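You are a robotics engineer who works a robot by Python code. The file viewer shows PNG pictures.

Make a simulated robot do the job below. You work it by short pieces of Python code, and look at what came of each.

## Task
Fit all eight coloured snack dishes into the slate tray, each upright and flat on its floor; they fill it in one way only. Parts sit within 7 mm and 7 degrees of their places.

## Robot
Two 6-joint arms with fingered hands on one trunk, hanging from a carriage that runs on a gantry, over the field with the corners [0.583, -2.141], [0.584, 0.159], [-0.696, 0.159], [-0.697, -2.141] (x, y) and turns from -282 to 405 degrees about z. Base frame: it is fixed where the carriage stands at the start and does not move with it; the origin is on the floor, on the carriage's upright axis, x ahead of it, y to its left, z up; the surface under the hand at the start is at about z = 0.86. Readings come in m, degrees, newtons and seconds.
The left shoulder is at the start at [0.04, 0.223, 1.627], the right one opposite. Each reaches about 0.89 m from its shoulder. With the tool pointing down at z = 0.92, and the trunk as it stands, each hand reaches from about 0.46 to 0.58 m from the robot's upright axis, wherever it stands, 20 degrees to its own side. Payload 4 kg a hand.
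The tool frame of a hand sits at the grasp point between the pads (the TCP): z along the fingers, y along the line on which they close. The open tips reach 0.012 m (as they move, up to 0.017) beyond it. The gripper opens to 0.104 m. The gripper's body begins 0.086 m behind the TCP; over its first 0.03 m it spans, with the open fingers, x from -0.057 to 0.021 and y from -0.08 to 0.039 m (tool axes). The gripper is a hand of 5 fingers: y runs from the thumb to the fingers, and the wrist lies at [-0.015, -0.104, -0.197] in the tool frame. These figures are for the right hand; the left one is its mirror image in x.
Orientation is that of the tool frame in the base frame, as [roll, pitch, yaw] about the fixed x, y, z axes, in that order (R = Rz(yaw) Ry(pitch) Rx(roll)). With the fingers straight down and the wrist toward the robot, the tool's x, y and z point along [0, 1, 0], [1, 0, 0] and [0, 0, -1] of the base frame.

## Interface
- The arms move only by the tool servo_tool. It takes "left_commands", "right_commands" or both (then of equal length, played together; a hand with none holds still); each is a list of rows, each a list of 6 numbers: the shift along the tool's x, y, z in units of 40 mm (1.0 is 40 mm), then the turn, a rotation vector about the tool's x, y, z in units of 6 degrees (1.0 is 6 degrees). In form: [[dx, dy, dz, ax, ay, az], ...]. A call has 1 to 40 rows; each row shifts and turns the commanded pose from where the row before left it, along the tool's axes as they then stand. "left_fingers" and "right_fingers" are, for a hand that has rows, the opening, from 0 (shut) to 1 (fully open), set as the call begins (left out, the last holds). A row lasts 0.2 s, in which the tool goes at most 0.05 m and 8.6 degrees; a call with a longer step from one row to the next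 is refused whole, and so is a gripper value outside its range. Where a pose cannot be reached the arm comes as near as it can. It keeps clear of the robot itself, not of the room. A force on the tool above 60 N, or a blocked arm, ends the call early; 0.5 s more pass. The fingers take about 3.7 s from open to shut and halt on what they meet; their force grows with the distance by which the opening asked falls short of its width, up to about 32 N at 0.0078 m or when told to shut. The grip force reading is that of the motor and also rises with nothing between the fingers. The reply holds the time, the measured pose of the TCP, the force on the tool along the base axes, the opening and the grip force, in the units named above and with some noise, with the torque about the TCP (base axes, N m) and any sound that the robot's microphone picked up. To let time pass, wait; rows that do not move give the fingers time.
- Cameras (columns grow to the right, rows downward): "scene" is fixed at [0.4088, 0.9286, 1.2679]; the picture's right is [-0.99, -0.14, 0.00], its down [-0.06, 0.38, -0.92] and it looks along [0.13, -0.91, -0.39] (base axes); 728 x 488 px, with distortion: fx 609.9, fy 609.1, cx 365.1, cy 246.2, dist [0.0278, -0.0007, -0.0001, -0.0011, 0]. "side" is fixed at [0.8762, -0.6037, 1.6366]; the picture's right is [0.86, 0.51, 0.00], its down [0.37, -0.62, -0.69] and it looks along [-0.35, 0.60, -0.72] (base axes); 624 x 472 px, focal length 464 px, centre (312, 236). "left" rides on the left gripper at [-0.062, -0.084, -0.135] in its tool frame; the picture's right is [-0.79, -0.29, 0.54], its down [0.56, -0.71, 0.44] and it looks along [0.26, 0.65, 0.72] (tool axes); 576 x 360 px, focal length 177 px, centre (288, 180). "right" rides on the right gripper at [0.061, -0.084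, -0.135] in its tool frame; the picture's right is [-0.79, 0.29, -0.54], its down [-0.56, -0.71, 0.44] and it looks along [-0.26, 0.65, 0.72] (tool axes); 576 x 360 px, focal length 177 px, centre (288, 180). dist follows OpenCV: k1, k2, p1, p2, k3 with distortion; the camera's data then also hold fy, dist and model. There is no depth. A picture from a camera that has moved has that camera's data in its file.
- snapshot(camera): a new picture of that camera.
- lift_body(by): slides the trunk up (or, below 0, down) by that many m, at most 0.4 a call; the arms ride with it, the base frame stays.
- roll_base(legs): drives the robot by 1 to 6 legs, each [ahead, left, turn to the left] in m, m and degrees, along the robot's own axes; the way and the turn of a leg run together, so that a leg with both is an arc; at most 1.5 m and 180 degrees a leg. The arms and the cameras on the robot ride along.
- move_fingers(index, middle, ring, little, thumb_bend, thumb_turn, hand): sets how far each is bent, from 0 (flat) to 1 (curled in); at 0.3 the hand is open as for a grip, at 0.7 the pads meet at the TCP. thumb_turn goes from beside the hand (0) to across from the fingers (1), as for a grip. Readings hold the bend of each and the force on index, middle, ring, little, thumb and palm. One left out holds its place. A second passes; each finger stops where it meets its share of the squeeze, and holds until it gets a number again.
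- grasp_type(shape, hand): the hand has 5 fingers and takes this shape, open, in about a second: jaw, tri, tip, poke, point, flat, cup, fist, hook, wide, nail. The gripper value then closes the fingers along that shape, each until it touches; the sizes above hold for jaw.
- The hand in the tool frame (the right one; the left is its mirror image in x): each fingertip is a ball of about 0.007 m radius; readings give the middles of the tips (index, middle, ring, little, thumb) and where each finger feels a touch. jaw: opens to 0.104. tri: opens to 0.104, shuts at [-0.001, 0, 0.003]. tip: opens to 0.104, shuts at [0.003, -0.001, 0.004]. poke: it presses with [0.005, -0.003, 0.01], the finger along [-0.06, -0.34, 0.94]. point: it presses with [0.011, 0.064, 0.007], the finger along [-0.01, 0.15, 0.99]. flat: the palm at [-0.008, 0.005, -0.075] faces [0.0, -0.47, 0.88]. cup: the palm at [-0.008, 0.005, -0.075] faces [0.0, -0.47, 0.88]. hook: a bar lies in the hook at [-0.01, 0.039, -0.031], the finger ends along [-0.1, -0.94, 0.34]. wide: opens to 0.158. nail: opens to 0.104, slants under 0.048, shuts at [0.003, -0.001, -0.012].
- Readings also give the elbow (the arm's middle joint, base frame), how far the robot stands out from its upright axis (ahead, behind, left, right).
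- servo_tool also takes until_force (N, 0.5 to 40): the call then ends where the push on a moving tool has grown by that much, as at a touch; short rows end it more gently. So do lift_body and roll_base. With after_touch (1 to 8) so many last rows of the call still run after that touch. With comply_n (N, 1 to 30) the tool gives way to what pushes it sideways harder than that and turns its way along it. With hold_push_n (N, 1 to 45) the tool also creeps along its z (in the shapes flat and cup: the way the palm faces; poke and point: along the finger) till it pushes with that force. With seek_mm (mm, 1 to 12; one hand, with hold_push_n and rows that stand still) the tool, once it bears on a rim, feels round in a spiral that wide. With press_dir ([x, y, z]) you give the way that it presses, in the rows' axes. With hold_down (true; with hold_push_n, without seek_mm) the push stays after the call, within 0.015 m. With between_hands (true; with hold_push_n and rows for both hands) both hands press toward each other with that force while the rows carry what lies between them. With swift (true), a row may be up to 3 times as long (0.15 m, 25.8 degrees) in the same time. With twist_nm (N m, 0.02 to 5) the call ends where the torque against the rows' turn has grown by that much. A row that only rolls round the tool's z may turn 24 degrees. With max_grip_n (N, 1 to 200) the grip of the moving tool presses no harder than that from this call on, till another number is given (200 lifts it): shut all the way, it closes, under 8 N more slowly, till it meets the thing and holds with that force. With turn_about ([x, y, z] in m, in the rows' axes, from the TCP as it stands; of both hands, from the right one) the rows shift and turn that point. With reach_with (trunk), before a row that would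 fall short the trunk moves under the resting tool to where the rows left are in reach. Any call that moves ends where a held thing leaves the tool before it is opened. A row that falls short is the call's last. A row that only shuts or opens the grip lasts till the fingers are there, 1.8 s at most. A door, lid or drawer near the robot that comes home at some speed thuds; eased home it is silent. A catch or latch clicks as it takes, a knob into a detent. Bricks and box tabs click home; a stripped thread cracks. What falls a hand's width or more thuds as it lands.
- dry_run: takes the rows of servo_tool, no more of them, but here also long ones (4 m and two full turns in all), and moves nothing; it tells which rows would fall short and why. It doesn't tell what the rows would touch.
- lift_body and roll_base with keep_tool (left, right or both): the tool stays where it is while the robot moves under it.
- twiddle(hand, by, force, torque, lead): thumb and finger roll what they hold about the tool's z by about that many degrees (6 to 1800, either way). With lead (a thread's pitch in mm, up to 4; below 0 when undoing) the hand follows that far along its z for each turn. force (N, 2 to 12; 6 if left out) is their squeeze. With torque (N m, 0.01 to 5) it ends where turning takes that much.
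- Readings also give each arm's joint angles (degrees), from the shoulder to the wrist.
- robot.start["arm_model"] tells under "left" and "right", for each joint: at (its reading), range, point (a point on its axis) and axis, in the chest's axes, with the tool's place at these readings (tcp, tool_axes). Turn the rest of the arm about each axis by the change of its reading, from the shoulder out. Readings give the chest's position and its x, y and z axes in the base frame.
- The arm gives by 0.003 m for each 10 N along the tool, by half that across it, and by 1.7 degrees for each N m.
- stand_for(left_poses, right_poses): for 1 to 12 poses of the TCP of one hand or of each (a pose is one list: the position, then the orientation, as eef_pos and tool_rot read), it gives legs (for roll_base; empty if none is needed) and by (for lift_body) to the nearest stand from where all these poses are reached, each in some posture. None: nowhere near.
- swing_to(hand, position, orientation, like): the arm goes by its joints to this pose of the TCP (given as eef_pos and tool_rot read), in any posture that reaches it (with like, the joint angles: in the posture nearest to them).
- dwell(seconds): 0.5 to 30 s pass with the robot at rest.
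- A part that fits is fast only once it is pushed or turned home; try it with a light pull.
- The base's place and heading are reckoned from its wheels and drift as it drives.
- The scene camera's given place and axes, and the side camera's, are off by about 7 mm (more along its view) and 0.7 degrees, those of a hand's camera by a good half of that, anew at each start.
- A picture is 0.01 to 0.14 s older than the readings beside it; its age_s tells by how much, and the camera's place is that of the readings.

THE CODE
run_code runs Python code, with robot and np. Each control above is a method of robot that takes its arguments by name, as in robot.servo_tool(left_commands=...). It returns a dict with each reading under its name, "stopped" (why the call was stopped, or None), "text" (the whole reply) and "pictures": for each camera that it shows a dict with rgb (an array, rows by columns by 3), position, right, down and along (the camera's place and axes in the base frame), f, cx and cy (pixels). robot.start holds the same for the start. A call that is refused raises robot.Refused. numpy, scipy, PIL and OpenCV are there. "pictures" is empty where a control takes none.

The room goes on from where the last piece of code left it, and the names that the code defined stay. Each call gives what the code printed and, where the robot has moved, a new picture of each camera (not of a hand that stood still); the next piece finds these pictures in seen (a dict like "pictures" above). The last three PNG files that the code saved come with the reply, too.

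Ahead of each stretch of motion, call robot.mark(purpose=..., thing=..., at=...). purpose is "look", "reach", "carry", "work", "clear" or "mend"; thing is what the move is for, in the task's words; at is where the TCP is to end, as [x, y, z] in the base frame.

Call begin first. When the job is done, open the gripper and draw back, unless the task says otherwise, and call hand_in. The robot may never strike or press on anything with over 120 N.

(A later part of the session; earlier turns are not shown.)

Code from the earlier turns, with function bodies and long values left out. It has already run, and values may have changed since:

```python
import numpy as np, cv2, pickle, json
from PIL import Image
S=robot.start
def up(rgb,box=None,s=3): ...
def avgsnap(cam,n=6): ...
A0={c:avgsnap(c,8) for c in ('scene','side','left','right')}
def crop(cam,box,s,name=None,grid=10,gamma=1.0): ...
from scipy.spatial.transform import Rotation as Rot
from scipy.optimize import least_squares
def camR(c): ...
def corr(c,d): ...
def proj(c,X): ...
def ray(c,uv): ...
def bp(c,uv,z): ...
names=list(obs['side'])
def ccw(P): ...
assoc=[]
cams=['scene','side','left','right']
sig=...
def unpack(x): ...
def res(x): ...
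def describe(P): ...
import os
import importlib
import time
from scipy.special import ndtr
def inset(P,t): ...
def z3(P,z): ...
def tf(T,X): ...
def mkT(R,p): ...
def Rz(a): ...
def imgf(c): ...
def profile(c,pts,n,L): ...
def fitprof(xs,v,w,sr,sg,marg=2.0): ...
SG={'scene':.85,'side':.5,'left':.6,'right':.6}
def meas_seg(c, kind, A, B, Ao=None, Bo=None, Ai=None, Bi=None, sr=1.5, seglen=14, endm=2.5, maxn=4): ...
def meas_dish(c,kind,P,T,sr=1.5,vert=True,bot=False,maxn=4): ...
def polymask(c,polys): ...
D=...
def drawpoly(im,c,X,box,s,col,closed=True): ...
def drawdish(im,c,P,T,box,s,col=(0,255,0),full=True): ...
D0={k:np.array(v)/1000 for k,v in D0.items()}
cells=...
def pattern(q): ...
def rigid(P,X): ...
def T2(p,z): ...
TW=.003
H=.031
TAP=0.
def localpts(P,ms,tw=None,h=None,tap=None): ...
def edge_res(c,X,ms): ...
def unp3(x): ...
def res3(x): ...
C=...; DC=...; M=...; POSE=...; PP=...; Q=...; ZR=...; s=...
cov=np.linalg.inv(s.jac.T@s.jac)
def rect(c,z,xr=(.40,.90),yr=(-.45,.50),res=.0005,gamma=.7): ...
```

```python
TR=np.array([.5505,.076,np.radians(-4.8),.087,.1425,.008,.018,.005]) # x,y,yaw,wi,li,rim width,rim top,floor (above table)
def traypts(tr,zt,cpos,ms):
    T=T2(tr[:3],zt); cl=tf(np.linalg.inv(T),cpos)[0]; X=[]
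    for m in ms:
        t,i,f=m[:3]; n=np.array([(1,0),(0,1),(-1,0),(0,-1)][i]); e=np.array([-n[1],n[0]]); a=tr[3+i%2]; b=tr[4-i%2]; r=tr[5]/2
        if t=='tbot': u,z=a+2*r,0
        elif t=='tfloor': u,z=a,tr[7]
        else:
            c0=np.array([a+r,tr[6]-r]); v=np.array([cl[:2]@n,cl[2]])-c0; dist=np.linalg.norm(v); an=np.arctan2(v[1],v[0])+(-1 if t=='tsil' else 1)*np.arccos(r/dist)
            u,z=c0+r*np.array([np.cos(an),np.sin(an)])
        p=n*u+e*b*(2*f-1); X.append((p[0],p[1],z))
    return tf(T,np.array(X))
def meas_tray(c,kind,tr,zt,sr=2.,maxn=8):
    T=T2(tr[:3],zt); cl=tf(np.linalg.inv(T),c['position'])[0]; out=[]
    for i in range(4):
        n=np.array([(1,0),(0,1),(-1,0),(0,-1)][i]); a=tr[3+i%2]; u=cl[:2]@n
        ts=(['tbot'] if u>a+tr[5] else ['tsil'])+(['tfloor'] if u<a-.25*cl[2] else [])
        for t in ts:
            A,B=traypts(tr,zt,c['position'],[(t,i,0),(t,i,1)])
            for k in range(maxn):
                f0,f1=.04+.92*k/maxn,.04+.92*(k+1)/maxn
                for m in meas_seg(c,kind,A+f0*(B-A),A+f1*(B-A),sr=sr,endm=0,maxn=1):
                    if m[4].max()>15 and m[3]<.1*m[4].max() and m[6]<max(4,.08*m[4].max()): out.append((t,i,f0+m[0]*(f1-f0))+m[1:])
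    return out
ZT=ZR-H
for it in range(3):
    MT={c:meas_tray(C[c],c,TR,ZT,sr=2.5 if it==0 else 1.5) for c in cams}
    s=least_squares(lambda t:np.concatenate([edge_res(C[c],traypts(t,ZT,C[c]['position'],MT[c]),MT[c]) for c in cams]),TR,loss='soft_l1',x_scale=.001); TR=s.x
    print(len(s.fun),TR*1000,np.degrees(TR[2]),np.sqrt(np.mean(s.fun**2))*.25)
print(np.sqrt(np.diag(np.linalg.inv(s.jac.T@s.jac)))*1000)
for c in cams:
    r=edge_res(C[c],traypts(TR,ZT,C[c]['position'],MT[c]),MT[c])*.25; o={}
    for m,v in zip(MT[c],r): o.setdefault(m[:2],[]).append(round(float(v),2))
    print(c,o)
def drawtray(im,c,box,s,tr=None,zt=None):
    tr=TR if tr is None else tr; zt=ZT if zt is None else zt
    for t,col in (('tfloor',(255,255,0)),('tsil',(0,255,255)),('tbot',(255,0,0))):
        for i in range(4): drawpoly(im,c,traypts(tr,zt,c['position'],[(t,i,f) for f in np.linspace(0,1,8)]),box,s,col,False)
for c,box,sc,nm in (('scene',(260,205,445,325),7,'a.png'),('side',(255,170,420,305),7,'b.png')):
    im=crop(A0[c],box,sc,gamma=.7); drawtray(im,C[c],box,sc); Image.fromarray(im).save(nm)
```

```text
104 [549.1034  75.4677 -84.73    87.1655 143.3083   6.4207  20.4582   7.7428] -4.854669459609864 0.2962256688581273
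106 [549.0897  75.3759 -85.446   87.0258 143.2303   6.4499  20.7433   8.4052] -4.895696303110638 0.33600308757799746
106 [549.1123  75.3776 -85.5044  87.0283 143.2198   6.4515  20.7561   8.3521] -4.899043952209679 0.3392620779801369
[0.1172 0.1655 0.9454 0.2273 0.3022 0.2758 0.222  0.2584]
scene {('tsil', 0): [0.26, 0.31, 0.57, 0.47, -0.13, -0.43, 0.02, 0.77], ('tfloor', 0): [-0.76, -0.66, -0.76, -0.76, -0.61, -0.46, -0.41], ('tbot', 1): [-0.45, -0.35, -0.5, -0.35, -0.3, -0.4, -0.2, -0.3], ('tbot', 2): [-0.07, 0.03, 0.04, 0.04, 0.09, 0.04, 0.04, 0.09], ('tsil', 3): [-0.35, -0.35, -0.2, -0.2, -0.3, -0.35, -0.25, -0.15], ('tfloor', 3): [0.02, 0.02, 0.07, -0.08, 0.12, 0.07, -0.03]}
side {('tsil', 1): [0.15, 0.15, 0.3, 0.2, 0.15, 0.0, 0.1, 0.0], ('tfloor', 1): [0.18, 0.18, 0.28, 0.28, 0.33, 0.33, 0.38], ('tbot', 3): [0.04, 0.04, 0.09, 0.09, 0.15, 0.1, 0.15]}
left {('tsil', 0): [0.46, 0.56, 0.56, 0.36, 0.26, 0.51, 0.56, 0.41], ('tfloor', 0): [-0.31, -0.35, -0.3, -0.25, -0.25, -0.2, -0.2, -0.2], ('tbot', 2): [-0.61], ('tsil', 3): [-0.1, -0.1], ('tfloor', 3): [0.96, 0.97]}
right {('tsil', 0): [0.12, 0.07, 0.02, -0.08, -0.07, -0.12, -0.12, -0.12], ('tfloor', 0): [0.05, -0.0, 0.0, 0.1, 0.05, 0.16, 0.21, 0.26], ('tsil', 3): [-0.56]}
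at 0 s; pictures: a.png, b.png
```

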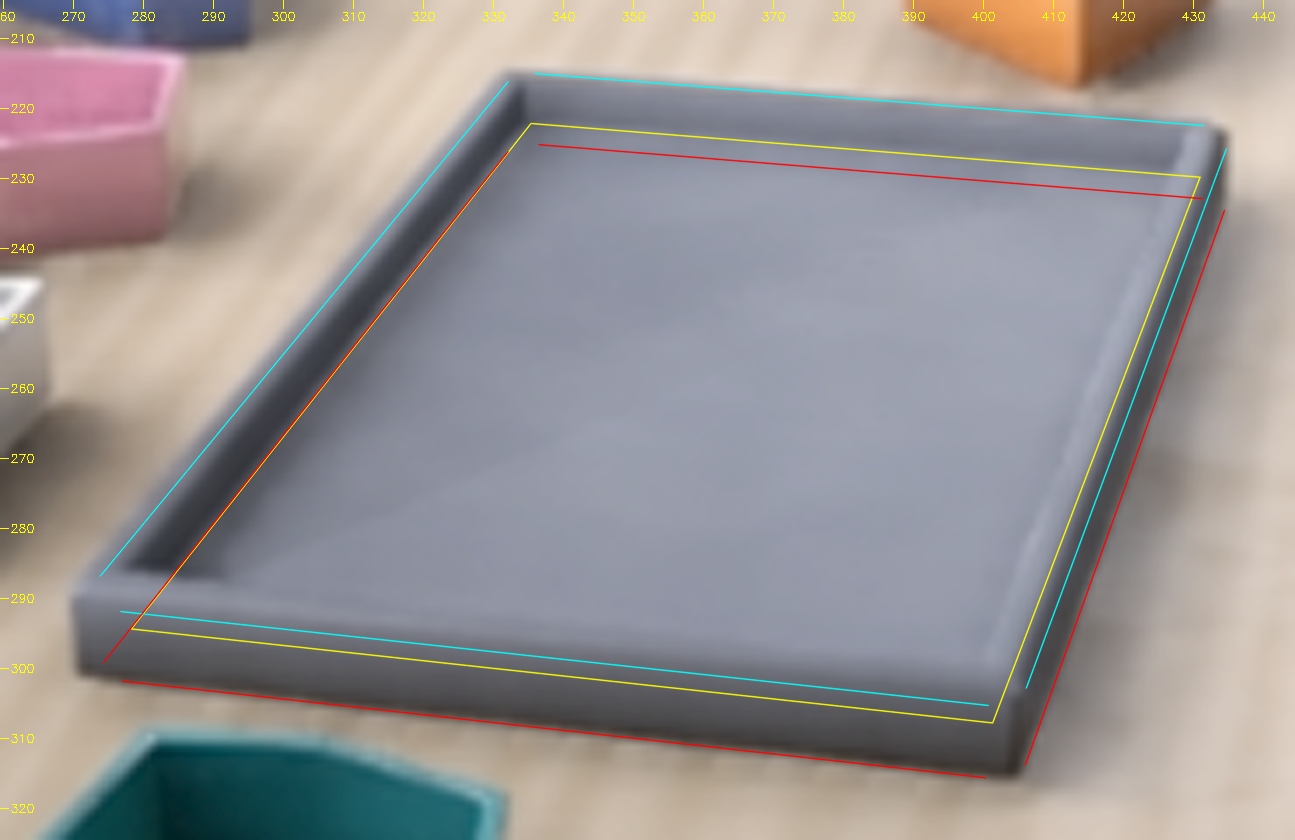

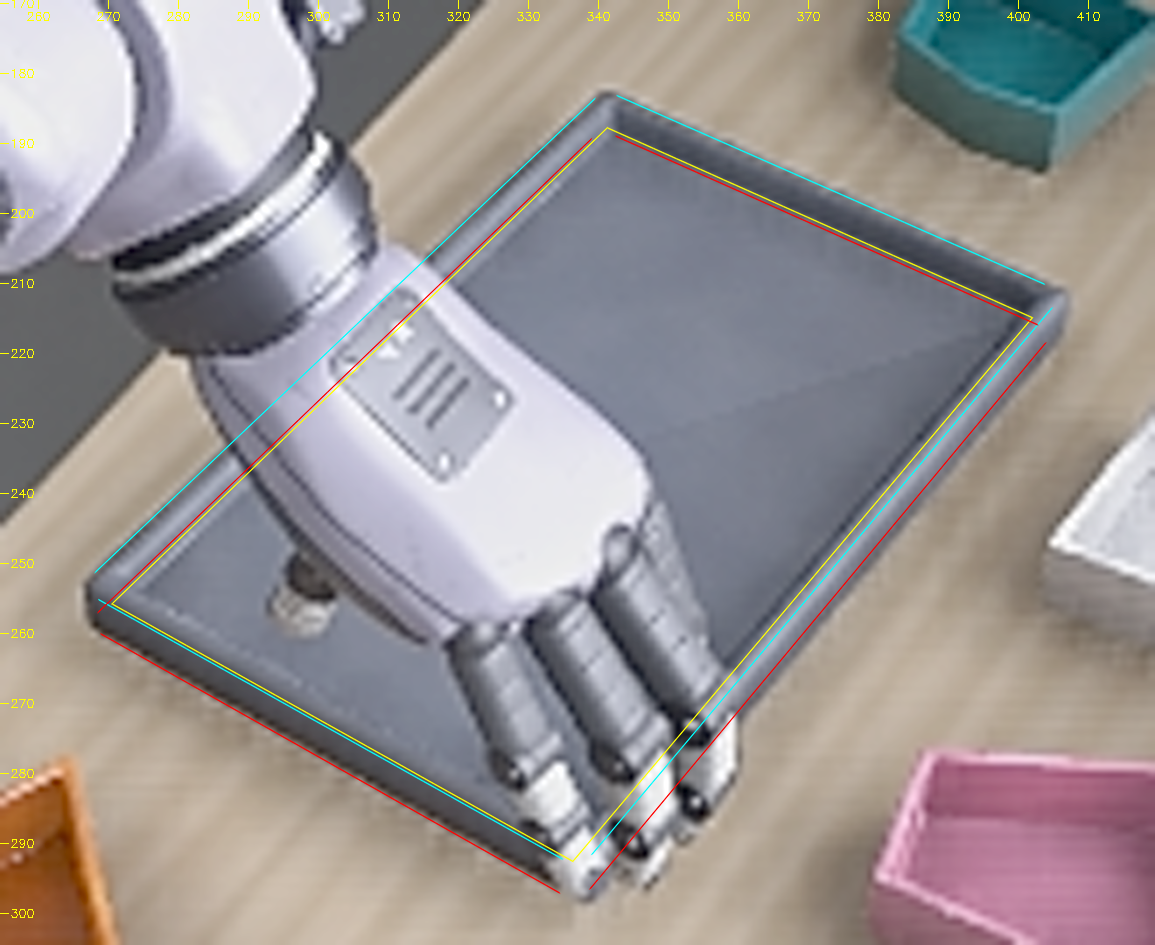

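```python
AM={h:{k:np.array(v) for k,v in S['arm_model'][h].items()} for h in ('left','right')}
JI=[0,1,3,4,5,6]
def rodr(a,t):
    K=np.array([[0,-a[2],a[1]],[a[2],0,-a[0]],[-a[1],a[0],0]]); return np.eye(3)+np.sin(t)*K+(1-np.cos(t))*K@K
for h in AM:
    m=AM[h]; m['ax']=np.array([m['axis'][i]/np.linalg.norm(m['axis'][i]) for i in JI]); m['pt']=m['point'][JI]; m['q0']=np.radians(m['at'][JI]); m['lim']=np.radians(m['range'][JI])
    U,_,Vt=np.linalg.svd(m['tool_axes'].T); m['R0']=U@Vt
    m['K']=np.array([[[0,-a[2],a[1]],[a[2],0,-a[0]],[-a[1],a[0],0]] for a in m['ax']]); m['K2']=m['K']@m['K']
def fkb(h,q): # batched, chest frame
    m=AM[h]; N=len(q); R=np.tile(np.eye(3),(N,1,1)); p=np.zeros((N,3)); AX=[];PT=[]
    for i in range(6):
        AX.append(R@m['ax'][i]); PT.append(R@m['pt'][i]+p); t=(q[:,i]-m['q0'][i])[:,None,None]
        R=R@(np.eye(3)+np.sin(t)*m['K'][i]+(1-np.cos(t))*m['K2'][i]); p=PT[-1]-R@m['pt'][i]
    tcp=R@m['tcp']+p; AX=np.stack(AX,1); PT=np.stack(PT,1)
    J=np.concatenate([np.cross(AX,tcp[:,None]-PT),AX*.25],2).transpose(0,2,1)
    return tcp,R@m['R0'],J,PT
def ikb(h,q,p,R,n=25):
    q=q.copy(); lim=AM[h]['lim']
    for k in range(n+1):
        t,Rc,J,PT=fkb(h,q); e=np.c_[p-t,.25*Rot.from_matrix(R@Rc.transpose(0,2,1)).as_rotvec()]
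        if k==n: break
        dq=(J.transpose(0,2,1)@np.linalg.solve(J@J.transpose(0,2,1)+1e-4*np.eye(6),e[...,None]))[...,0]
        dq*=np.minimum(1,.4/(abs(dq).max(1,keepdims=True)+1e-9)); q=np.clip(q+dq,lim[:,0],lim[:,1])
    return q,np.linalg.norm(e,axis=1),np.linalg.svd(J,compute_uv=False)[:,-1],PT
RD=np.array([[0,1,0],[1,0,0],[0,0,-1.]]).T
def Rtool(psi): return Rz(psi)@RD
# sill: line along y
def xz_line(c,uvs):
    d=ray(c,uvs); return c['position'][[0,2]],d[:,[0,2]]/np.linalg.norm(d[:,[0,2]],axis=1)[:,None]
def inter(a,b):
    t=np.linalg.solve(np.c_[a[1].mean(0),-b[1].mean(0)],b[0]-a[0]); return a[0]+t[0]*a[1].mean(0)
print('sill',inter(xz_line(C['scene'],[(0,205),(60,180),(140,140)]),xz_line(C['side'],[(529,268),(467,449)])))
print('table edge',bp(C['side'],[(180,326),(370,123)],ZT),'wall',bp(C['scene'],[(218,165),(60,280)],ZT))
# yaw ranges, continuous from the natural posture
def yawrange(h,P,seed):
    N=len(P); q0,e,sv,_=ikb(h,np.tile(np.radians(seed),(N,1)),P,np.tile(RD,(N,1,1)),40); ok0=e<1e-3; out=[]
    for sgn in (-1,1):
        q=q0.copy(); ok=ok0.copy(); lim=np.zeros(N)
        for a in range(5,200,5):
            qn,e,sv,_=ikb(h,q,P,np.tile(Rtool(sgn*a),(N,1,1)),6); ok&=(e<1e-3)&(abs(qn-q).max(1)<.4); q=qn; lim[ok]=sgn*a
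        out.append(lim)
    return np.array(out).T,ok0
for dz in (-.6,-.5,-.4):
    print('dz',dz)
    for x in (.3,.4,.5,.6):
        P=np.array([(x,y,dz) for y in (-.2,-.1,0,.1,.2,.3,.4,.5)]); r,ok=yawrange('left',P,[20,10,90,0,-60,0])
        print(x,[tuple(a.astype(int).tolist()) if o else None for a,o in zip(r,ok)])
```

```text
sill [0.9343 1.0271]
table edge [[ 0.3969 -0.2966  0.8593]
 [ 0.4011  0.5496  0.8593]] wall [[ 0.9874 -0.4393  0.8593]
 [ 0.9884  0.1942  0.8593]]
dz -0.6
0.3 [None, None, None, None, (-130, 40), (-135, 155), (-145, 160), (-155, 180)]
0.4 [None, None, None, None, (-175, 160), (-170, 170), (-160, 175), (-85, 170)]
0.5 [None, None, None, (-120, 15), (-115, 120), (-100, 130), (-75, 125), (-40, 110)]
0.6 [None, None, None, (-60, 45), (-60, 65), (-45, 70), (-25, 70), None]
dz -0.5
0.3 [None, None, None, None, (-105, 0), (-120, 125), (-130, 120), (-30, 125)]
0.4 [None, None, None, None, (-105, 15), (-110, 125), (-115, 125), (-120, 140)]
0.5 [None, None, None, None, (-125, 145), (-125, 145), (-125, 175), (-75, 150)]
0.6 [None, None, None, (-95, 15), (-95, 100), (-80, 110), (-60, 105), (-30, 95)]
dz -0.4
0.3 [None, None, None, None, None, None, None, None]
0.4 [None, None, None, None, None, (-105, 105), (-110, 100), None]
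0.5 [None, None, None, None, (-90, 20), (-95, 110), (-95, 110), (-100, 125)]
0.6 [None, None, None, None, (-120, 130), (-110, 135), (-85, 130), (-55, 120)]
at 0 s; pictures: none, as the robot has not moved
```

```python
t0=time.time()
GX=np.arange(.1,.801,.035); GY=np.arange(-.1,.81,.035); GP=np.arange(-180,181,15); GZ=[-.66,-.62,-.58,-.52]
def margin(q):
    d=np.degrees(q)
    return np.min([d[:,0]+66,(d[:,1]+23)*1.5,(d[:,2]-2)*.6,144-d[:,2],164-abs(d[:,3]),115+d[:,4],-d[:,4]*.8,172-abs(d[:,5])],0)
MAP={};QMAP={}
for dz in GZ:
    X,Y=np.meshgrid(GX,GY,indexing='ij'); P=np.c_[X.ravel(),Y.ravel(),np.full(X.size,dz)]; N=len(P); mm=np.zeros((N,len(GP))); qq=np.zeros((N,len(GP),6))
    for k,a in enumerate(GP):
        q,e,sv,_=ikb('left',np.tile(np.radians([20,10,70,0,-65,a*.8]),(N,1)),P,np.tile(Rtool(a),(N,1,1)),22)
        mm[:,k]=np.where(e<1e-3,np.minimum(margin(q),sv*400),-10); qq[:,k]=np.degrees(q)
    MAP[dz]=mm.reshape(len(GX),len(GY),-1); QMAP[dz]=qq.reshape(len(GX),len(GY),-1,6)
print(time.time()-t0)
for dz in GZ:
    print('dz',dz,'  y:',GY[::3])
    for i in range(2,len(GX),2):
        print('%.2f'%GX[i],' '.join(('%4d:%-4d'%(GP[m>10].min(),GP[m>10].max()) if (m>10).any() else '    .    ') for m in MAP[dz][i,::3]))
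print(np.c_[GP,QMAP[-.58][9,12].round(),MAP[-.58][9,12].round()])
print(AM['right']['ax'])
q,e,sv,_=ikb('right',np.radians([[20,10,70,0,-65,0],[20,10,70,0,65,0]]),np.array([[GX[9],-GY[12],-.58]]*2),np.tile(Rtool(-45),(2,1,1)),40); print(np.degrees(q),e)
```

```text
3.097928285598755
dz -0.66   y: [-0.1    0.005  0.11   0.215  0.32   0.425  0.53   0.635  0.74 ]
0.17     .         .     -120:-45  -135:45   -135:150  -150:150  -135:165   -15:180    75:120 
0.24     .         .     -135:-45  -120:30   -135:150  -150:165  -105:165   -15:150    60:90  
0.31     .         .     -150:-45  -135:150  -135:150  -135:165   -60:165     0:120      .    
0.38     .         .     -165:-30  -165:135  -150:150   -90:150   -30:120    15:90       .    
0.45     .     -105:-105 -105:-30  -105:105   -90:120   -45:105   -15:90       .         .    
0.52     .      -60:-60   -75:0     -60:75    -45:75    -15:75       .         .         .    
0.59     .         .      -15:-15   -15:15      0:15       .         .         .         .    
0.66     .         .         .         .         .         .         .         .         .    
0.73     .         .         .         .         .         .         .         .         .    
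0.80     .         .         .         .         .         .         .         .         .    
dz -0.62   y: [-0.1    0.005  0.11   0.215  0.32   0.425  0.53   0.635  0.74 ]
0.17     .         .     -105:-60  -120:15   -135:135  -135:135  -150:165   -45:180    15:135 
0.24     .         .     -120:-60  -120:15   -120:135  -120:135  -135:150   -30:165    45:120 
0.31     .         .     -120:-45  -105:15   -120:135  -120:135   -90:165   -15:150    45:90  
0.38     .         .     -135:-45  -120:135  -120:135  -135:165   -60:150     0:120      .    
0.45     .         .     -135:-30  -135:135  -105:150   -75:135   -30:120    15:75       .    
0.52     .      -75:-75   -90:-15   -90:90    -60:105   -45:90      0:75       .         .    
0.59     .         .      -45:0     -45:45    -30:60      0:45       .         .         .    
0.66     .         .         .         .         .         .         .         .         .    
0.73     .         .         .         .         .         .         .         .         .    
0.80     .         .         .         .         .         .         .         .         .    
dz -0.58   y: [-0.1    0.005  0.11   0.215  0.32   0.425  0.53   0.635  0.74 ]
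0.17     .         .      -90:-75  -105:0    -120:135  -135:120  -150:135  -120:165     0:165 
0.24     .         .     -105:-75  -105:0    -120:120  -120:120  -120:135   -60:180    15:135 
0.31     .         .     -105:-60  -105:0    -105:120  -120:120  -120:135   -45:165    15:120 
0.38     .         .     -105:-45  -105:15   -105:120  -105:135   -75:165   -15:135    30:90  
0.45     .         .     -165:-45  -120:135  -120:135   -90:150   -45:135     0:105      .    
0.52     .         .     -105:-30  -105:105   -90:120   -60:105   -15:90     30:45       .    
0.59     .         .      -60:-15   -60:75    -45:75    -30:75     15:45       .         .    
0.66     .         .      -15:0     -15:30      0:30       .         .         .         .    
0.73     .         .         .         .         .         .         .         .         .    
0.80     .         .         .         .         .         .         .         .         .    
dz -0.52   y: [-0.1    0.005  0.11   0.215  0.32   0.425  0.53   0.635  0.74 ]
0.17     .         .         .     -105:-90  -120:120  -150:105  -150:120  -135:150   120:180 
0.24     .         .         .      -90:-15  -120:105  -120:105  -120:120  -105:135   -15:165 
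0.31     .         .      -75:-75   -90:0    -105:105  -105:105  -105:105   -60:135     0:135 
0.38     .         .      -90:-60   -90:0     -90:105  -105:105   -90:120   -45:150    15:120 
0.45     .         .      -90:-45   -90:15    -90:105   -90:120   -75:150   -15:120    30:75  
0.52     .         .     -135:-45  -105:120  -105:150   -75:135   -45:120     0:90       .    
0.59     .         .      -90:-30   -90:90    -75:105   -45:90    -15:75       .         .    
0.66     .         .      -45:0     -45:60    -30:60      0:45       .         .         .    
0.73     .         .         .         .         .         .         .         .         .    
0.80     .         .         .         .         .         .         .         .         .    
[[-180.   27.    2.   51.    1. -115. -172.  -10.]
 [-165.   28.    5.   52.   12. -115. -167.  -10.]
 [-150.   27.    8.   55.   24. -115. -152.    0.]
 [-135.   24.   11.   59.   35. -112. -137.    3.]
 [-120.   20.   15.   65.   44. -108. -122.    7.]
 [-105.   16.   18.   72.   52. -101. -108.   14.]
 [ -90.   10.   20.   78.   57.  -92.  -94.   23.]
 [ -75.    5.   22.   84.   58.  -82.  -80.   33.]
 [ -60.   -1.   22.   90.   56.  -72.  -65.   43.]
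 [ -45.   -5.   21.   95.   49.  -63.  -50.   42.]
 [ -30.   -9.   18.   98.   37.  -57.  -34.   41.]
 [ -15.  -11.   14.   99.   23.  -52.  -16.   42.]
 [   0.  -11.    9.   99.    8.  -50.    2.   40.]
 [  15.  -11.    4.   97.   -8.  -50.   20.   40.]
 [  30.  -10.   -0.   94.  -22.  -53.   38.   34.]
 [  45.   -8.   -3.   90.  -33.  -58.   55.   30.]
 [  60.   -5.   -5.   86.  -40.  -66.   71.   26.]
 [  75.   -1.   -7.   82.  -44.  -74.   84.   24.]
 [  90.    4.   -7.   76.  -45.  -83.   97.   23.]
 [ 105.    9.   -7.   71.  -42.  -92.  110.   23.]
 [ 120.   13.   -6.   65.  -37. -100.  123.   15.]
 [ 135.   18.   -5.   60.  -30. -106.  136.    9.]
 [ 150.   22.   -3.   56.  -21. -111.  150.    4.]
 [ 165.   25.   -1.   53.  -10. -114.  164.    1.]
 [ 180.   27.    2.   51.    1. -115.  172.  -10.]]
[[ 0.     -1.      0.    ]
 [-0.6861  0.     -0.7275]
 [ 0.0427 -0.9983 -0.0403]
 [ 0.7531  0.0587 -0.6553]
 [-0.2236  0.9596 -0.1709]
 [ 0.6017 -0.0021 -0.7987]]
[[  -7.6589   -3.1574   90.3909  -33.1021  -58.438    55.371 ]
 [  -8.1831   16.0809  100.152   164.       67.5293 -126.7311]] [0.     0.0182]
at 0 s; pictures: none, as the robot has not moved
```

```python
from scipy.interpolate import RegularGridInterpolator as RGI
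def centroid(P):
    Q_=np.roll(P,-1,0); w=P[:,0]*Q_[:,1]-P[:,1]*Q_[:,0]; return ((P+Q_)*w[:,None]).sum(0)/(3*w.sum())
def neigh(d,i):
    v=cells[d].split(); a,b=v[i],v[(i+1)%len(v)]
    for o in names:
        if o!=d and a in cells[o].split() and b in cells[o].split(): return o
    return 'tray'
def gripinfo(d,i,endm=.021):
    P=inset(PP[d],TW/2); a,b=P[i],P[(i+1)%len(P)]; L=np.linalg.norm(b-a); e=(b-a)/L; no=np.array([e[1],-e[0]]); c=centroid(P)
    u=np.clip((c-a)@e,endm,L-endm); g=a+u*e
    return g,np.degrees(np.arctan2(no[1],no[0])),L,(c-g)@e,-(c-g)@no
wrap=lambda a:(a+180)%360-180
CAND={}
for opt in 'AB':
    tp=np.r_[TR[:2],TR[2]+(np.pi if opt=='B' else 0)]
    for d in names:
        L_=[]
        for i in range(len(PP[d])):
            g,an,L,off,dep=gripinfo(d,i)
            if L<.04: continue
            for side in ('in','out'):
                a=an+(0 if side=='in' else 180)
                L_.append(dict(i=i,side=side,nb=neigh(d,i),L=L,off=off,dep=dep,p0=tf(T2(POSE[d],0),np.r_[g,0])[0,:2],p1=tf(T2(tp,0),np.r_[g,0])[0,:2],a0=wrap(a+np.degrees(POSE[d][2])),a1=wrap(a+np.degrees(tp[2]))))
        CAND[opt,d]=L_
for d in names:
    for c in CAND['A',d]:
        if c['side']=='in': print(d,c['i'],c['nb'],'L %.0f off %.0f dep %.0f'%(c['L']*1e3,c['off']*1e3,c['dep']*1e3),c['p0'].round(3),round(c['a0']),c['p1'].round(3),round(c['a1']))
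F=RGI((GX,GY,GP),np.minimum(MAP[-.62],MAP[-.58]),bounds_error=False,fill_value=-10)
ST=np.array([(x,y,h) for x in np.arange(0,.421,.03) for y in np.arange(-.6,.151,.03) for h in range(-60,61,10)])
def marg(h,p,a,ST=ST):
    t=np.radians(ST[:,2]); dx=p[0]-ST[:,0]; dy=p[1]-ST[:,1]; x=dx*np.cos(t)+dy*np.sin(t); y=-dx*np.sin(t)+dy*np.cos(t); ps=wrap(a-ST[:,2]); sg=1 if h=='left' else -1
    return F(np.c_[x,sg*y,sg*ps])
SC={}
for opt in 'AB':
    for h in ('left','right'):
        for d in names:
            SC[opt,h,d]=np.array([np.minimum(marg(h,c['p0'],c['a0']),marg(h,c['p1'],c['a1']))-100*(abs(wrap(c['a0']-ST[:,2])-wrap(c['a1']-ST[:,2]))>195) for c in CAND[opt,d]])
        B=np.array([SC[opt,h,d].max(0) for d in names]); ok=B>10; sets={}
        for k in range(len(ST)):
            key=tuple(np.where(ok[:,k])[0])
            if key and (key not in sets or B[list(key),k].min()>sets[key][0]): sets[key]=(B[list(key),k].min(),ST[k])
        for key in sets:
            if not any(set(key)<set(o) for o in sets): print(opt,h,[names[i] for i in key],round(sets[key][0]),sets[key][1])
```

```text
yellow 0 green L 88 off 0 dep 22 [0.48  0.427] -124 [0.595 0.167] -119
yellow 1 tray L 63 off 0 dep 36 [0.527 0.439] -10 [0.642 0.183] -5
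yellow 2 tray L 87 off 0 dep 24 [0.496 0.468] 80 [0.608 0.21 ] 85
teal 2 tray L 71 off 0 dep 39 [0.627 0.326] -10 [0.514 0.218] 85
teal 3 tray L 88 off 0 dep 36 [0.595 0.368] 80 [0.475 0.182] 175
teal 4 pink L 73 off -0 dep 37 [0.552 0.329] -173 [0.518 0.143] -78
green 0 yellow L 89 off 0 dep 28 [0.807 0.323] -88 [0.605 0.154] 61
green 2 pink L 55 off -0 dep 34 [0.827 0.378] 53 [0.56  0.117] -158
green 3 white L 65 off -0 dep 35 [0.788 0.38 ] 122 [0.592 0.095] -89
green 4 tray L 40 off 11 dep 45 [0.761 0.341] -154 [0.636 0.115] -5
white 0 green L 65 off 1 dep 44 [0.746 0.096] -89 [0.589 0.088] 91
white 1 pink L 43 off -3 dep 45 [0.781 0.112] -42 [0.554 0.072] 138
white 4 red L 66 off 0 dep 45 [0.744 0.185] 93 [ 0.591 -0.001] -88
white 5 tray L 88 off 0 dep 40 [0.706 0.143] 175 [0.629 0.04 ] -5
pink 0 orange L 71 off -0 dep 34 [ 0.75 -0.05] -90 [0.506 0.068] -104
pink 1 white L 42 off -5 dep 42 [ 0.79  -0.033] -29 [0.549 0.076] -42
pink 2 green L 53 off 0 dep 42 [0.785 0.008] 35 [0.553 0.116] 22
pink 3 teal L 74 off -0 dep 33 [0.736 0.013] 115 [0.507 0.133] 102
pink 4 tray L 48 off 0 dep 45 [ 0.705 -0.023] -172 [0.468 0.104] 175
blue 0 tray L 49 off -7 dep 46 [ 0.758 -0.229] -99 [ 0.457 -0.028] 175
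blue 1 tray L 71 off 0 dep 35 [ 0.792 -0.187] -9 [ 0.501 -0.06 ] -95
blue 2 red L 63 off -0 dep 37 [ 0.776 -0.151] 59 [ 0.536 -0.041] -27
blue 4 orange L 87 off -0 dep 30 [ 0.728 -0.189] -167 [0.495 0.004] 107
orange 1 pink L 70 off -0 dep 26 [ 0.507 -0.205] -54 [0.5   0.062] 76
orange 2 tray L 70 off 0 dep 32 [ 0.515 -0.162] 44 [0.463 0.039] 175
orange 3 blue L 84 off -0 dep 24 [ 0.47  -0.175] 156 [0.501 0.014] -73
red 0 tray L 87 off 0 dep 28 [ 0.59  -0.407] -89 [ 0.583 -0.067] -95
red 1 tray L 64 off 0 dep 37 [ 0.627 -0.378] 1 [ 0.622 -0.042] -5
red 2 white L 65 off -0 dep 30 [ 0.585 -0.349] 98 [ 0.584 -0.008] 92
red 3 blue L 60 off -6 dep 36 [ 0.555 -0.372] 159 [ 0.551 -0.028] 153
A left ['yellow', 'teal', 'pink', 'blue', 'orange', 'red'] 11 [  0.06  -0.24 -20.  ]
A left ['teal', 'white', 'pink', 'blue', 'orange', 'red'] 14 [  0.09  -0.03 -40.  ]
A left ['teal', 'green', 'white', 'pink'] 14 [  0.18   0.12 -40.  ]
A left ['green', 'white', 'pink', 'blue'] 13 [  0.21   0.15 -60.  ]
A left ['yellow', 'teal', 'white', 'pink', 'blue', 'orange'] 13 [ 0.24 -0.33  0.  ]
A right ['yellow', 'teal', 'pink', 'blue', 'orange'] 13 [ 0.    0.06 50.  ]
A right ['teal', 'pink', 'blue', 'orange', 'red'] 13 [ 0.03  0.12 40.  ]
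A right ['yellow', 'teal', 'pink', 'orange', 'red'] 14 [ 0.    0.15 40.  ]
A right ['yellow', 'teal', 'white', 'pink', 'blue'] 13 [ 0.09  0.   60.  ]
A right ['yellow', 'teal', 'green', 'white', 'pink'] 20 [ 0.09  0.15 60.  ]
A right ['teal', 'white', 'pink', 'blue', 'orange'] 10 [ 0.06  0.15 40.  ]
A right ['white', 'pink', 'blue', 'orange', 'red'] 15 [ 0.15  0.12 30.  ]
A right ['teal', 'green', 'white', 'pink', 'blue'] 11 [ 0.18  0.   60.  ]
B left ['yellow', 'teal', 'green', 'white', 'orange'] 10 [  0.     0.09 -40.  ]
B left ['green', 'white', 'pink', 'blue', 'orange', 'red'] 14 [  0.12  -0.12 -40.  ]
B left ['teal', 'green', 'white', 'pink', 'orange', 'red'] 10 [  0.09  -0.06 -40.  ]
B left ['yellow', 'teal', 'white', 'pink', 'blue', 'orange', 'red'] 10 [  0.12  -0.24 -20.  ]
B left ['teal', 'green', 'white', 'pink', 'blue', 'orange'] 12 [  0.15  -0.18 -30.  ]
B left ['yellow', 'teal', 'green', 'white', 'pink', 'blue'] 16 [  0.24  -0.21 -10.  ]
B right ['yellow', 'teal', 'white', 'pink'] 17 [ 0.03  0.09 60.  ]
B right ['teal', 'white', 'pink', 'blue', 'orange', 'red'] 15 [ 0.06  0.12 40.  ]
B right ['teal', 'green', 'white', 'pink', 'blue'] 20 [ 0.12  0.15 40.  ]
B right ['green', 'white', 'pink', 'blue', 'orange', 'red'] 11 [ 0.15  0.15 30.  ]
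at 0 s; pictures: none, as the robot has not moved
```

```python
def blockers(d,i):
    g,an,L,off,dep=gripinfo(d,i); no=np.array([np.cos(np.radians(an)),np.sin(np.radians(an))]); e=np.array([-no[1],no[0]])
    box=np.array([g+e*a+no*b for a,b in((-.021,0),(.021,0),(.021,.035),(-.021,.035))],np.float32)*1000
    return sum(1<<k for k,o in enumerate(names) if o!=d and cv2.intersectConvexConvex(box,(PP[o]*1000).astype(np.float32))[0]>0)
def mt(p,a,q,b): return np.hypot(np.linalg.norm(p-q)/.2,abs(a-b)/40)
def plan(opt,s1,s2):
    items=[]
    for k,d in enumerate(names):
        for j,c in enumerate(CAND[opt,d]):
            for ph,s_ in enumerate((s1,s2)):
                m=SC[opt,'left',d][j,s_]
                if m>11:
                    h=ST[s_,2]; a0=wrap(c['a0']-h)+h; a1=wrap(c['a1']-h)+h
                    items.append((k,ph,c,a0,a1,mt(c['p0'],a0,c['p1'],a1)+pen(d,c)+max(0,22-m)*.25,BL[d,c['i']],m))
    cur={(0,-1):(0,[])}
    for n in range(8):
        nx={}
        for (mask,l),(co,pa) in cur.items():
            p,a,ph=(np.array([.55,.2]),ST[s1,2],0) if l<0 else (items[l][2]['p1'],items[l][4],items[l][1])
            for j,it in enumerate(items):
                if mask>>it[0]&1 or it[6]&mask or it[1]<ph: continue
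                c2=co+mt(p,a,it[2]['p0'],it[3])+it[5]; key=(mask|1<<it[0],j)
                if key not in nx or nx[key][0]>c2: nx[key]=(c2,pa+[j])
        cur=nx
    if not cur: return None
    co,pa=min(cur.values()); return co,[items[j] for j in pa]
def pen(d,c): return 2.5*(c['side']=='out')+max(0,c['dep']-.03)*60+abs(c['off'])*150+(20 if d=='green' and abs(c['a0'])>100 else 0)+(2 if c['L']<.047 else 0)
BL={(d,i):blockers(d,i) for d in names for i in range(len(PP[d]))}
t0=time.time(); RES=[]
for opt in 'AB':
    cost=[]
    for d in names:
        cc=[]
        for j,c in enumerate(CAND[opt,d]):
            m=SC[opt,'left',d][j]; cc.append(np.where(m>11,pen(d,c)+np.maximum(0,22-m)*.25+(abs(wrap(c['a0']-ST[:,2]))+abs(wrap(c['a1']-ST[:,2])))/100,1e3))
        cost.append(np.min(cc,0))
    cost=np.array(cost); idx=np.where((cost<100).sum(0)>=3)[0]; best=[]
    for a in idx:
        t=np.minimum(cost[:,a][:,None],cost[:,idx]).sum(0)+np.linalg.norm(ST[idx,:2]-ST[a,:2],axis=1)*5+abs(ST[idx,2]-ST[a,2])/25+np.linalg.norm(ST[a,:2])*5+abs(ST[a,2])/25
        b=np.argmin(t); best.append((t[b],a,idx[b]))
    best.sort()
    for t,a,b in best[:70]:
        r=plan(opt,a,b)
        if r: RES.append((r[0]+np.linalg.norm(ST[b,:2]-ST[a,:2])*5+abs(ST[b,2]-ST[a,2])/25+np.linalg.norm(ST[a,:2])*5+abs(ST[a,2])/25,opt,a,b,r[1]))
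RES.sort(key=lambda r:r[0]); print(time.time()-t0)
for opt in 'AB':
  for r in [r for r in RES if r[1]==opt][:3]:
    print(round(r[0],1),r[1],ST[r[2]],ST[r[3]])
    for it in r[4]: print('    ',names[it[0]],it[1],'wall',it[2]['i'],it[2]['nb'],it[2]['side'],round(it[3]),round(it[4]),'m',round(it[7]),'dep',round(it[2]['dep']*1e3))
```

```text
0.9792873859405518
92.8 A [  0.06  -0.21 -20.  ] [  0.27  -0.03 -40.  ]
     orange 0 wall 1 pink in -54 76 m 21 dep 26
     teal 0 wall 4 pink out 7 102 m 13 dep 37
     yellow 0 wall 0 green out 56 61 m 23 dep 22
     pink 0 wall 4 tray out 8 -5 m 23 dep 45
     red 0 wall 2 white out -82 -88 m 13 dep 30
     white 1 wall 0 green in -89 91 m 12 dep 44
     blue 1 wall 1 tray in -9 -95 m 12 dep 35
     green 1 wall 4 tray in -154 -5 m 15 dep 45
53.6 B [ 0.39 -0.27  0.  ] [  0.18  -0.45 -10.  ]
     green 0 wall 2 pink in 53 22 m 12 dep 34
     teal 0 wall 3 tray in 80 -5 m 22 dep 36
     pink 0 wall 0 orange in -90 76 m 22 dep 34
     white 0 wall 4 red in 93 92 m 21 dep 45
     yellow 0 wall 2 tray in 80 -95 m 16 dep 24
     red 1 wall 0 tray in -89 85 m 21 dep 28
     orange 1 wall 2 tray in 44 -5 m 17 dep 32
     blue 1 wall 1 tray in -9 85 m 23 dep 35
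55.1 B [ 0.36 -0.24  0.  ] [  0.12  -0.24 -30.  ]
     green 0 wall 2 pink in 53 22 m 16 dep 34
     pink 0 wall 0 orange in -90 76 m 21 dep 34
     white 0 wall 4 red in 93 92 m 26 dep 45
     yellow 0 wall 2 tray in 80 -95 m 18 dep 24
     red 1 wall 0 tray in -89 85 m 17 dep 28
     teal 1 wall 3 tray in 80 -5 m 26 dep 36
     orange 1 wall 3 blue out -24 -73 m 17 dep 24
     blue 1 wall 1 tray in -9 85 m 30 dep 35
56.2 B [  0.21  -0.21 -10.  ] [  0.09  -0.24 -30.  ]
     green 0 wall 4 tray out 26 -5 m 19 dep 45
     teal 0 wall 2 tray in -10 -95 m 15 dep 39
     pink 0 wall 0 orange in -90 76 m 22 dep 34
     white 0 wall 4 red in 93 92 m 25 dep 45
     yellow 0 wall 2 tray in 80 -95 m 26 dep 24
     red 1 wall 0 tray in -89 85 m 21 dep 28
     orange 1 wall 2 tray in 44 -5 m 13 dep 32
     blue 1 wall 1 tray in -9 85 m 24 dep 35
at 0 s; pictures: none, as the robot has not moved
```

```python
rng=np.random.default_rng(0); t0=time.time()
def total(opt,a,b):
    r=plan(opt,a,b)
    if not r: return 1e9,None
    return r[0]+np.linalg.norm(ST[b,:2]-ST[a,:2])*5+abs(ST[b,2]-ST[a,2])/25+np.linalg.norm(ST[a,:2])*5+abs(ST[a,2])/25+15*max(0,ST[a,0]-.25)+15*max(0,ST[b,0]-.25),r[1]
cache={}
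for r in RES[:8]+[r for r in RES if r[1]=='A']:
    opt,a,b=r[1:4]; cb,_=total(opt,a,b)
    for k in range(160):
        w=rng.integers(2); s_=(a,b)[w]; nb=np.where((abs(ST-ST[s_])<=[.095,.125,21]).all(1))[0]; n=rng.choice(nb); a2,b2=(n,b) if w==0 else (a,n)
        if (opt,a2,b2) not in cache: cache[opt,a2,b2]=total(opt,a2,b2)
        if cache[opt,a2,b2][0]<cb+.3: a,b,cb=a2,b2,cache[opt,a2,b2][0]
print(time.time()-t0)
for opt in 'AB':
  for k,v in sorted([kv for kv in cache.items() if kv[0][0]==opt],key=lambda kv:kv[1][0])[:(1 if opt=='A' else 3)]:
    print(round(v[0],1),k[0],ST[k[1]],ST[k[2]])
    for it in v[1]: print('    ',names[it[0]],it[1],'wall',it[2]['i'],it[2]['nb'],it[2]['side'],round(it[3]),round(it[4]),'m',round(it[7]),'dep',round(it[2]['dep']*1e3))
def toolT(r,h='left'): return mkT(Rot.from_euler('xyz',r[h+'_tool_rot'],degrees=True).as_matrix(),r[h+'_eef_pos'])
def drawtips(im,c,r,h,box,s,idx=range(5)):
    X=tf(toolT(r,h),np.array(r[h+'_fingertips']))
    for i in idx:
        v=X[i]-c['position']; v/=np.linalg.norm(v); a=np.cross(v,[0,0,1]); a/=np.linalg.norm(a); b=np.cross(v,a); t=np.linspace(0,2*np.pi,24)[:,None]
        drawpoly(im,c,X[i]+.007*(a*np.cos(t)+b*np.sin(t)),box,s,(255,0,0))
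ims=[]
for c,box,sc in (('scene',(285,105,445,170),10),('side',(280,240,380,305),10),('left',(510,0,570,65),10)):
    im=crop(A0[c],box,sc,gamma=.8)
    for h in ('left','right'): drawtips(im,C[c],S,h,box,sc)
    ims.append(im)
Image.fromarray(np.vstack([ims[0],np.hstack(ims[1:])])).save('a.png')
ims=[]
for c in ('left','right'):
    box=(230,140,346,305); im=crop(A0[c],box,7,gamma=.8); drawtips(im,C[c],S,c,box,7); ims.append(im)
Image.fromarray(np.hstack(ims)).save('b.png')
```

```text
4.322093486785889
1000000000.0 A [  0.06  -0.21 -20.  ] [  0.3    0.03 -50.  ]
Traceback (most recent call last):
  File "code13", line 18, in <module>
    for it in v[1]: print('    ',names[it[0]],it[1],'wall',it[2]['i'],it[2]['nb'],it[2]['side'],round(it[3]),round(it[4]),'m',round(it[7]),'dep',round(it[2]['dep']*1e3))
              ~^^^
TypeError: 'NoneType' object is not iterable
at 0 s; pictures: none, as the robot has not moved
```

```python
for k,v in sorted([kv for kv in cache.items() if kv[0][0]=='B'],key=lambda kv:kv[1][0])[:4]:
    print(round(v[0],1),k[0],ST[k[1]],ST[k[2]])
    for it in v[1]: print('    ',names[it[0]],it[1],'wall',it[2]['i'],it[2]['nb'],it[2]['side'],round(it[3]),round(it[4]),'m',round(it[7]),'dep',round(it[2]['dep']*1e3))
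def toolT(r,h='left'): return mkT(Rot.from_euler('xyz',r[h+'_tool_rot'],degrees=True).as_matrix(),r[h+'_eef_pos'])
def drawtips(im,c,r,h,box,s,idx=range(5),T=None):
    X=tf(toolT(r,h) if T is None else T,np.array(r[h+'_fingertips']))
    for i in idx:
        v=X[i]-c['position']; v/=np.linalg.norm(v); a=np.cross(v,[0,0,1]); a/=np.linalg.norm(a); b=np.cross(v,a); t=np.linspace(0,2*np.pi,24)[:,None]
        drawpoly(im,c,X[i]+.007*(a*np.cos(t)+b*np.sin(t)),box,s,(255,0,0))
ims=[]
for c,box,sc in (('scene',(285,105,445,170),10),('side',(280,240,380,305),10),('left',(510,0,570,65),10)):
    im=crop(A0[c],box,sc,gamma=.8)
    for h in ('left','right'): drawtips(im,C[c],S,h,box,sc)
    ims.append(im)
Image.fromarray(np.vstack([ims[0],np.hstack(ims[1:])])).save('a.png')
ims=[]
for c in ('left','right'):
    box=(230,140,346,305); im=crop(A0[c],box,7,gamma=.8); drawtips(im,C[c],S,c,box,7); ims.append(im)
Image.fromarray(np.hstack(ims)).save('b.png')
```

```text
53.8 B [  0.21  -0.18 -10.  ] [  0.12  -0.36 -20.  ]
     green 0 wall 4 tray out 26 -5 m 20 dep 45
     teal 0 wall 2 tray in -10 -95 m 17 dep 39
     pink 0 wall 0 orange in -90 76 m 23 dep 34
     white 0 wall 4 red in 93 92 m 25 dep 45
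     yellow 0 wall 2 tray in 80 -95 m 24 dep 24
     red 1 wall 0 tray in -89 85 m 23 dep 28
     orange 1 wall 2 tray in 44 -5 m 17 dep 32
     blue 1 wall 1 tray in -9 85 m 27 dep 35
55.0 B [ 0.33 -0.21  0.  ] [  0.12  -0.36 -20.  ]
     green 0 wall 2 pink in 53 22 m 12 dep 34
     teal 0 wall 2 tray in -10 -95 m 16 dep 39
     pink 0 wall 0 orange in -90 76 m 13 dep 34
     white 0 wall 4 red in 93 92 m 28 dep 45
     yellow 0 wall 2 tray in 80 -95 m 20 dep 24
     red 1 wall 0 tray in -89 85 m 23 dep 28
     orange 1 wall 2 tray in 44 -5 m 17 dep 32
     blue 1 wall 1 tray in -9 85 m 27 dep 35
55.1 B [ 0.36 -0.24  0.  ] [  0.12  -0.36 -20.  ]
     green 0 wall 2 pink in 53 22 m 16 dep 34
     teal 0 wall 3 tray in 80 -5 m 16 dep 36
     pink 0 wall 0 orange in -90 76 m 21 dep 34
     white 0 wall 4 red in 93 92 m 26 dep 45
     yellow 0 wall 2 tray in 80 -95 m 18 dep 24
     red 1 wall 0 tray in -89 85 m 23 dep 28
     orange 1 wall 2 tray in 44 -5 m 17 dep 32
     blue 1 wall 1 tray in -9 85 m 27 dep 35
55.3 B [  0.21  -0.18 -10.  ] [  0.09  -0.39 -20.  ]
     green 0 wall 4 tray out 26 -5 m 20 dep 45
     teal 0 wall 2 tray in -10 -95 m 17 dep 39
     pink 0 wall 0 orange in -90 76 m 23 dep 34
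     white 0 wall 4 red in 93 92 m 25 dep 45
     yellow 0 wall 2 tray in 80 -95 m 24 dep 24
     red 1 wall 0 tray in -89 85 m 30 dep 28
     orange 1 wall 2 tray in 44 -5 m 15 dep 32
     blue 1 wall 1 tray in -9 85 m 18 dep 35
at 0 s; pictures: a.png, b.png
```

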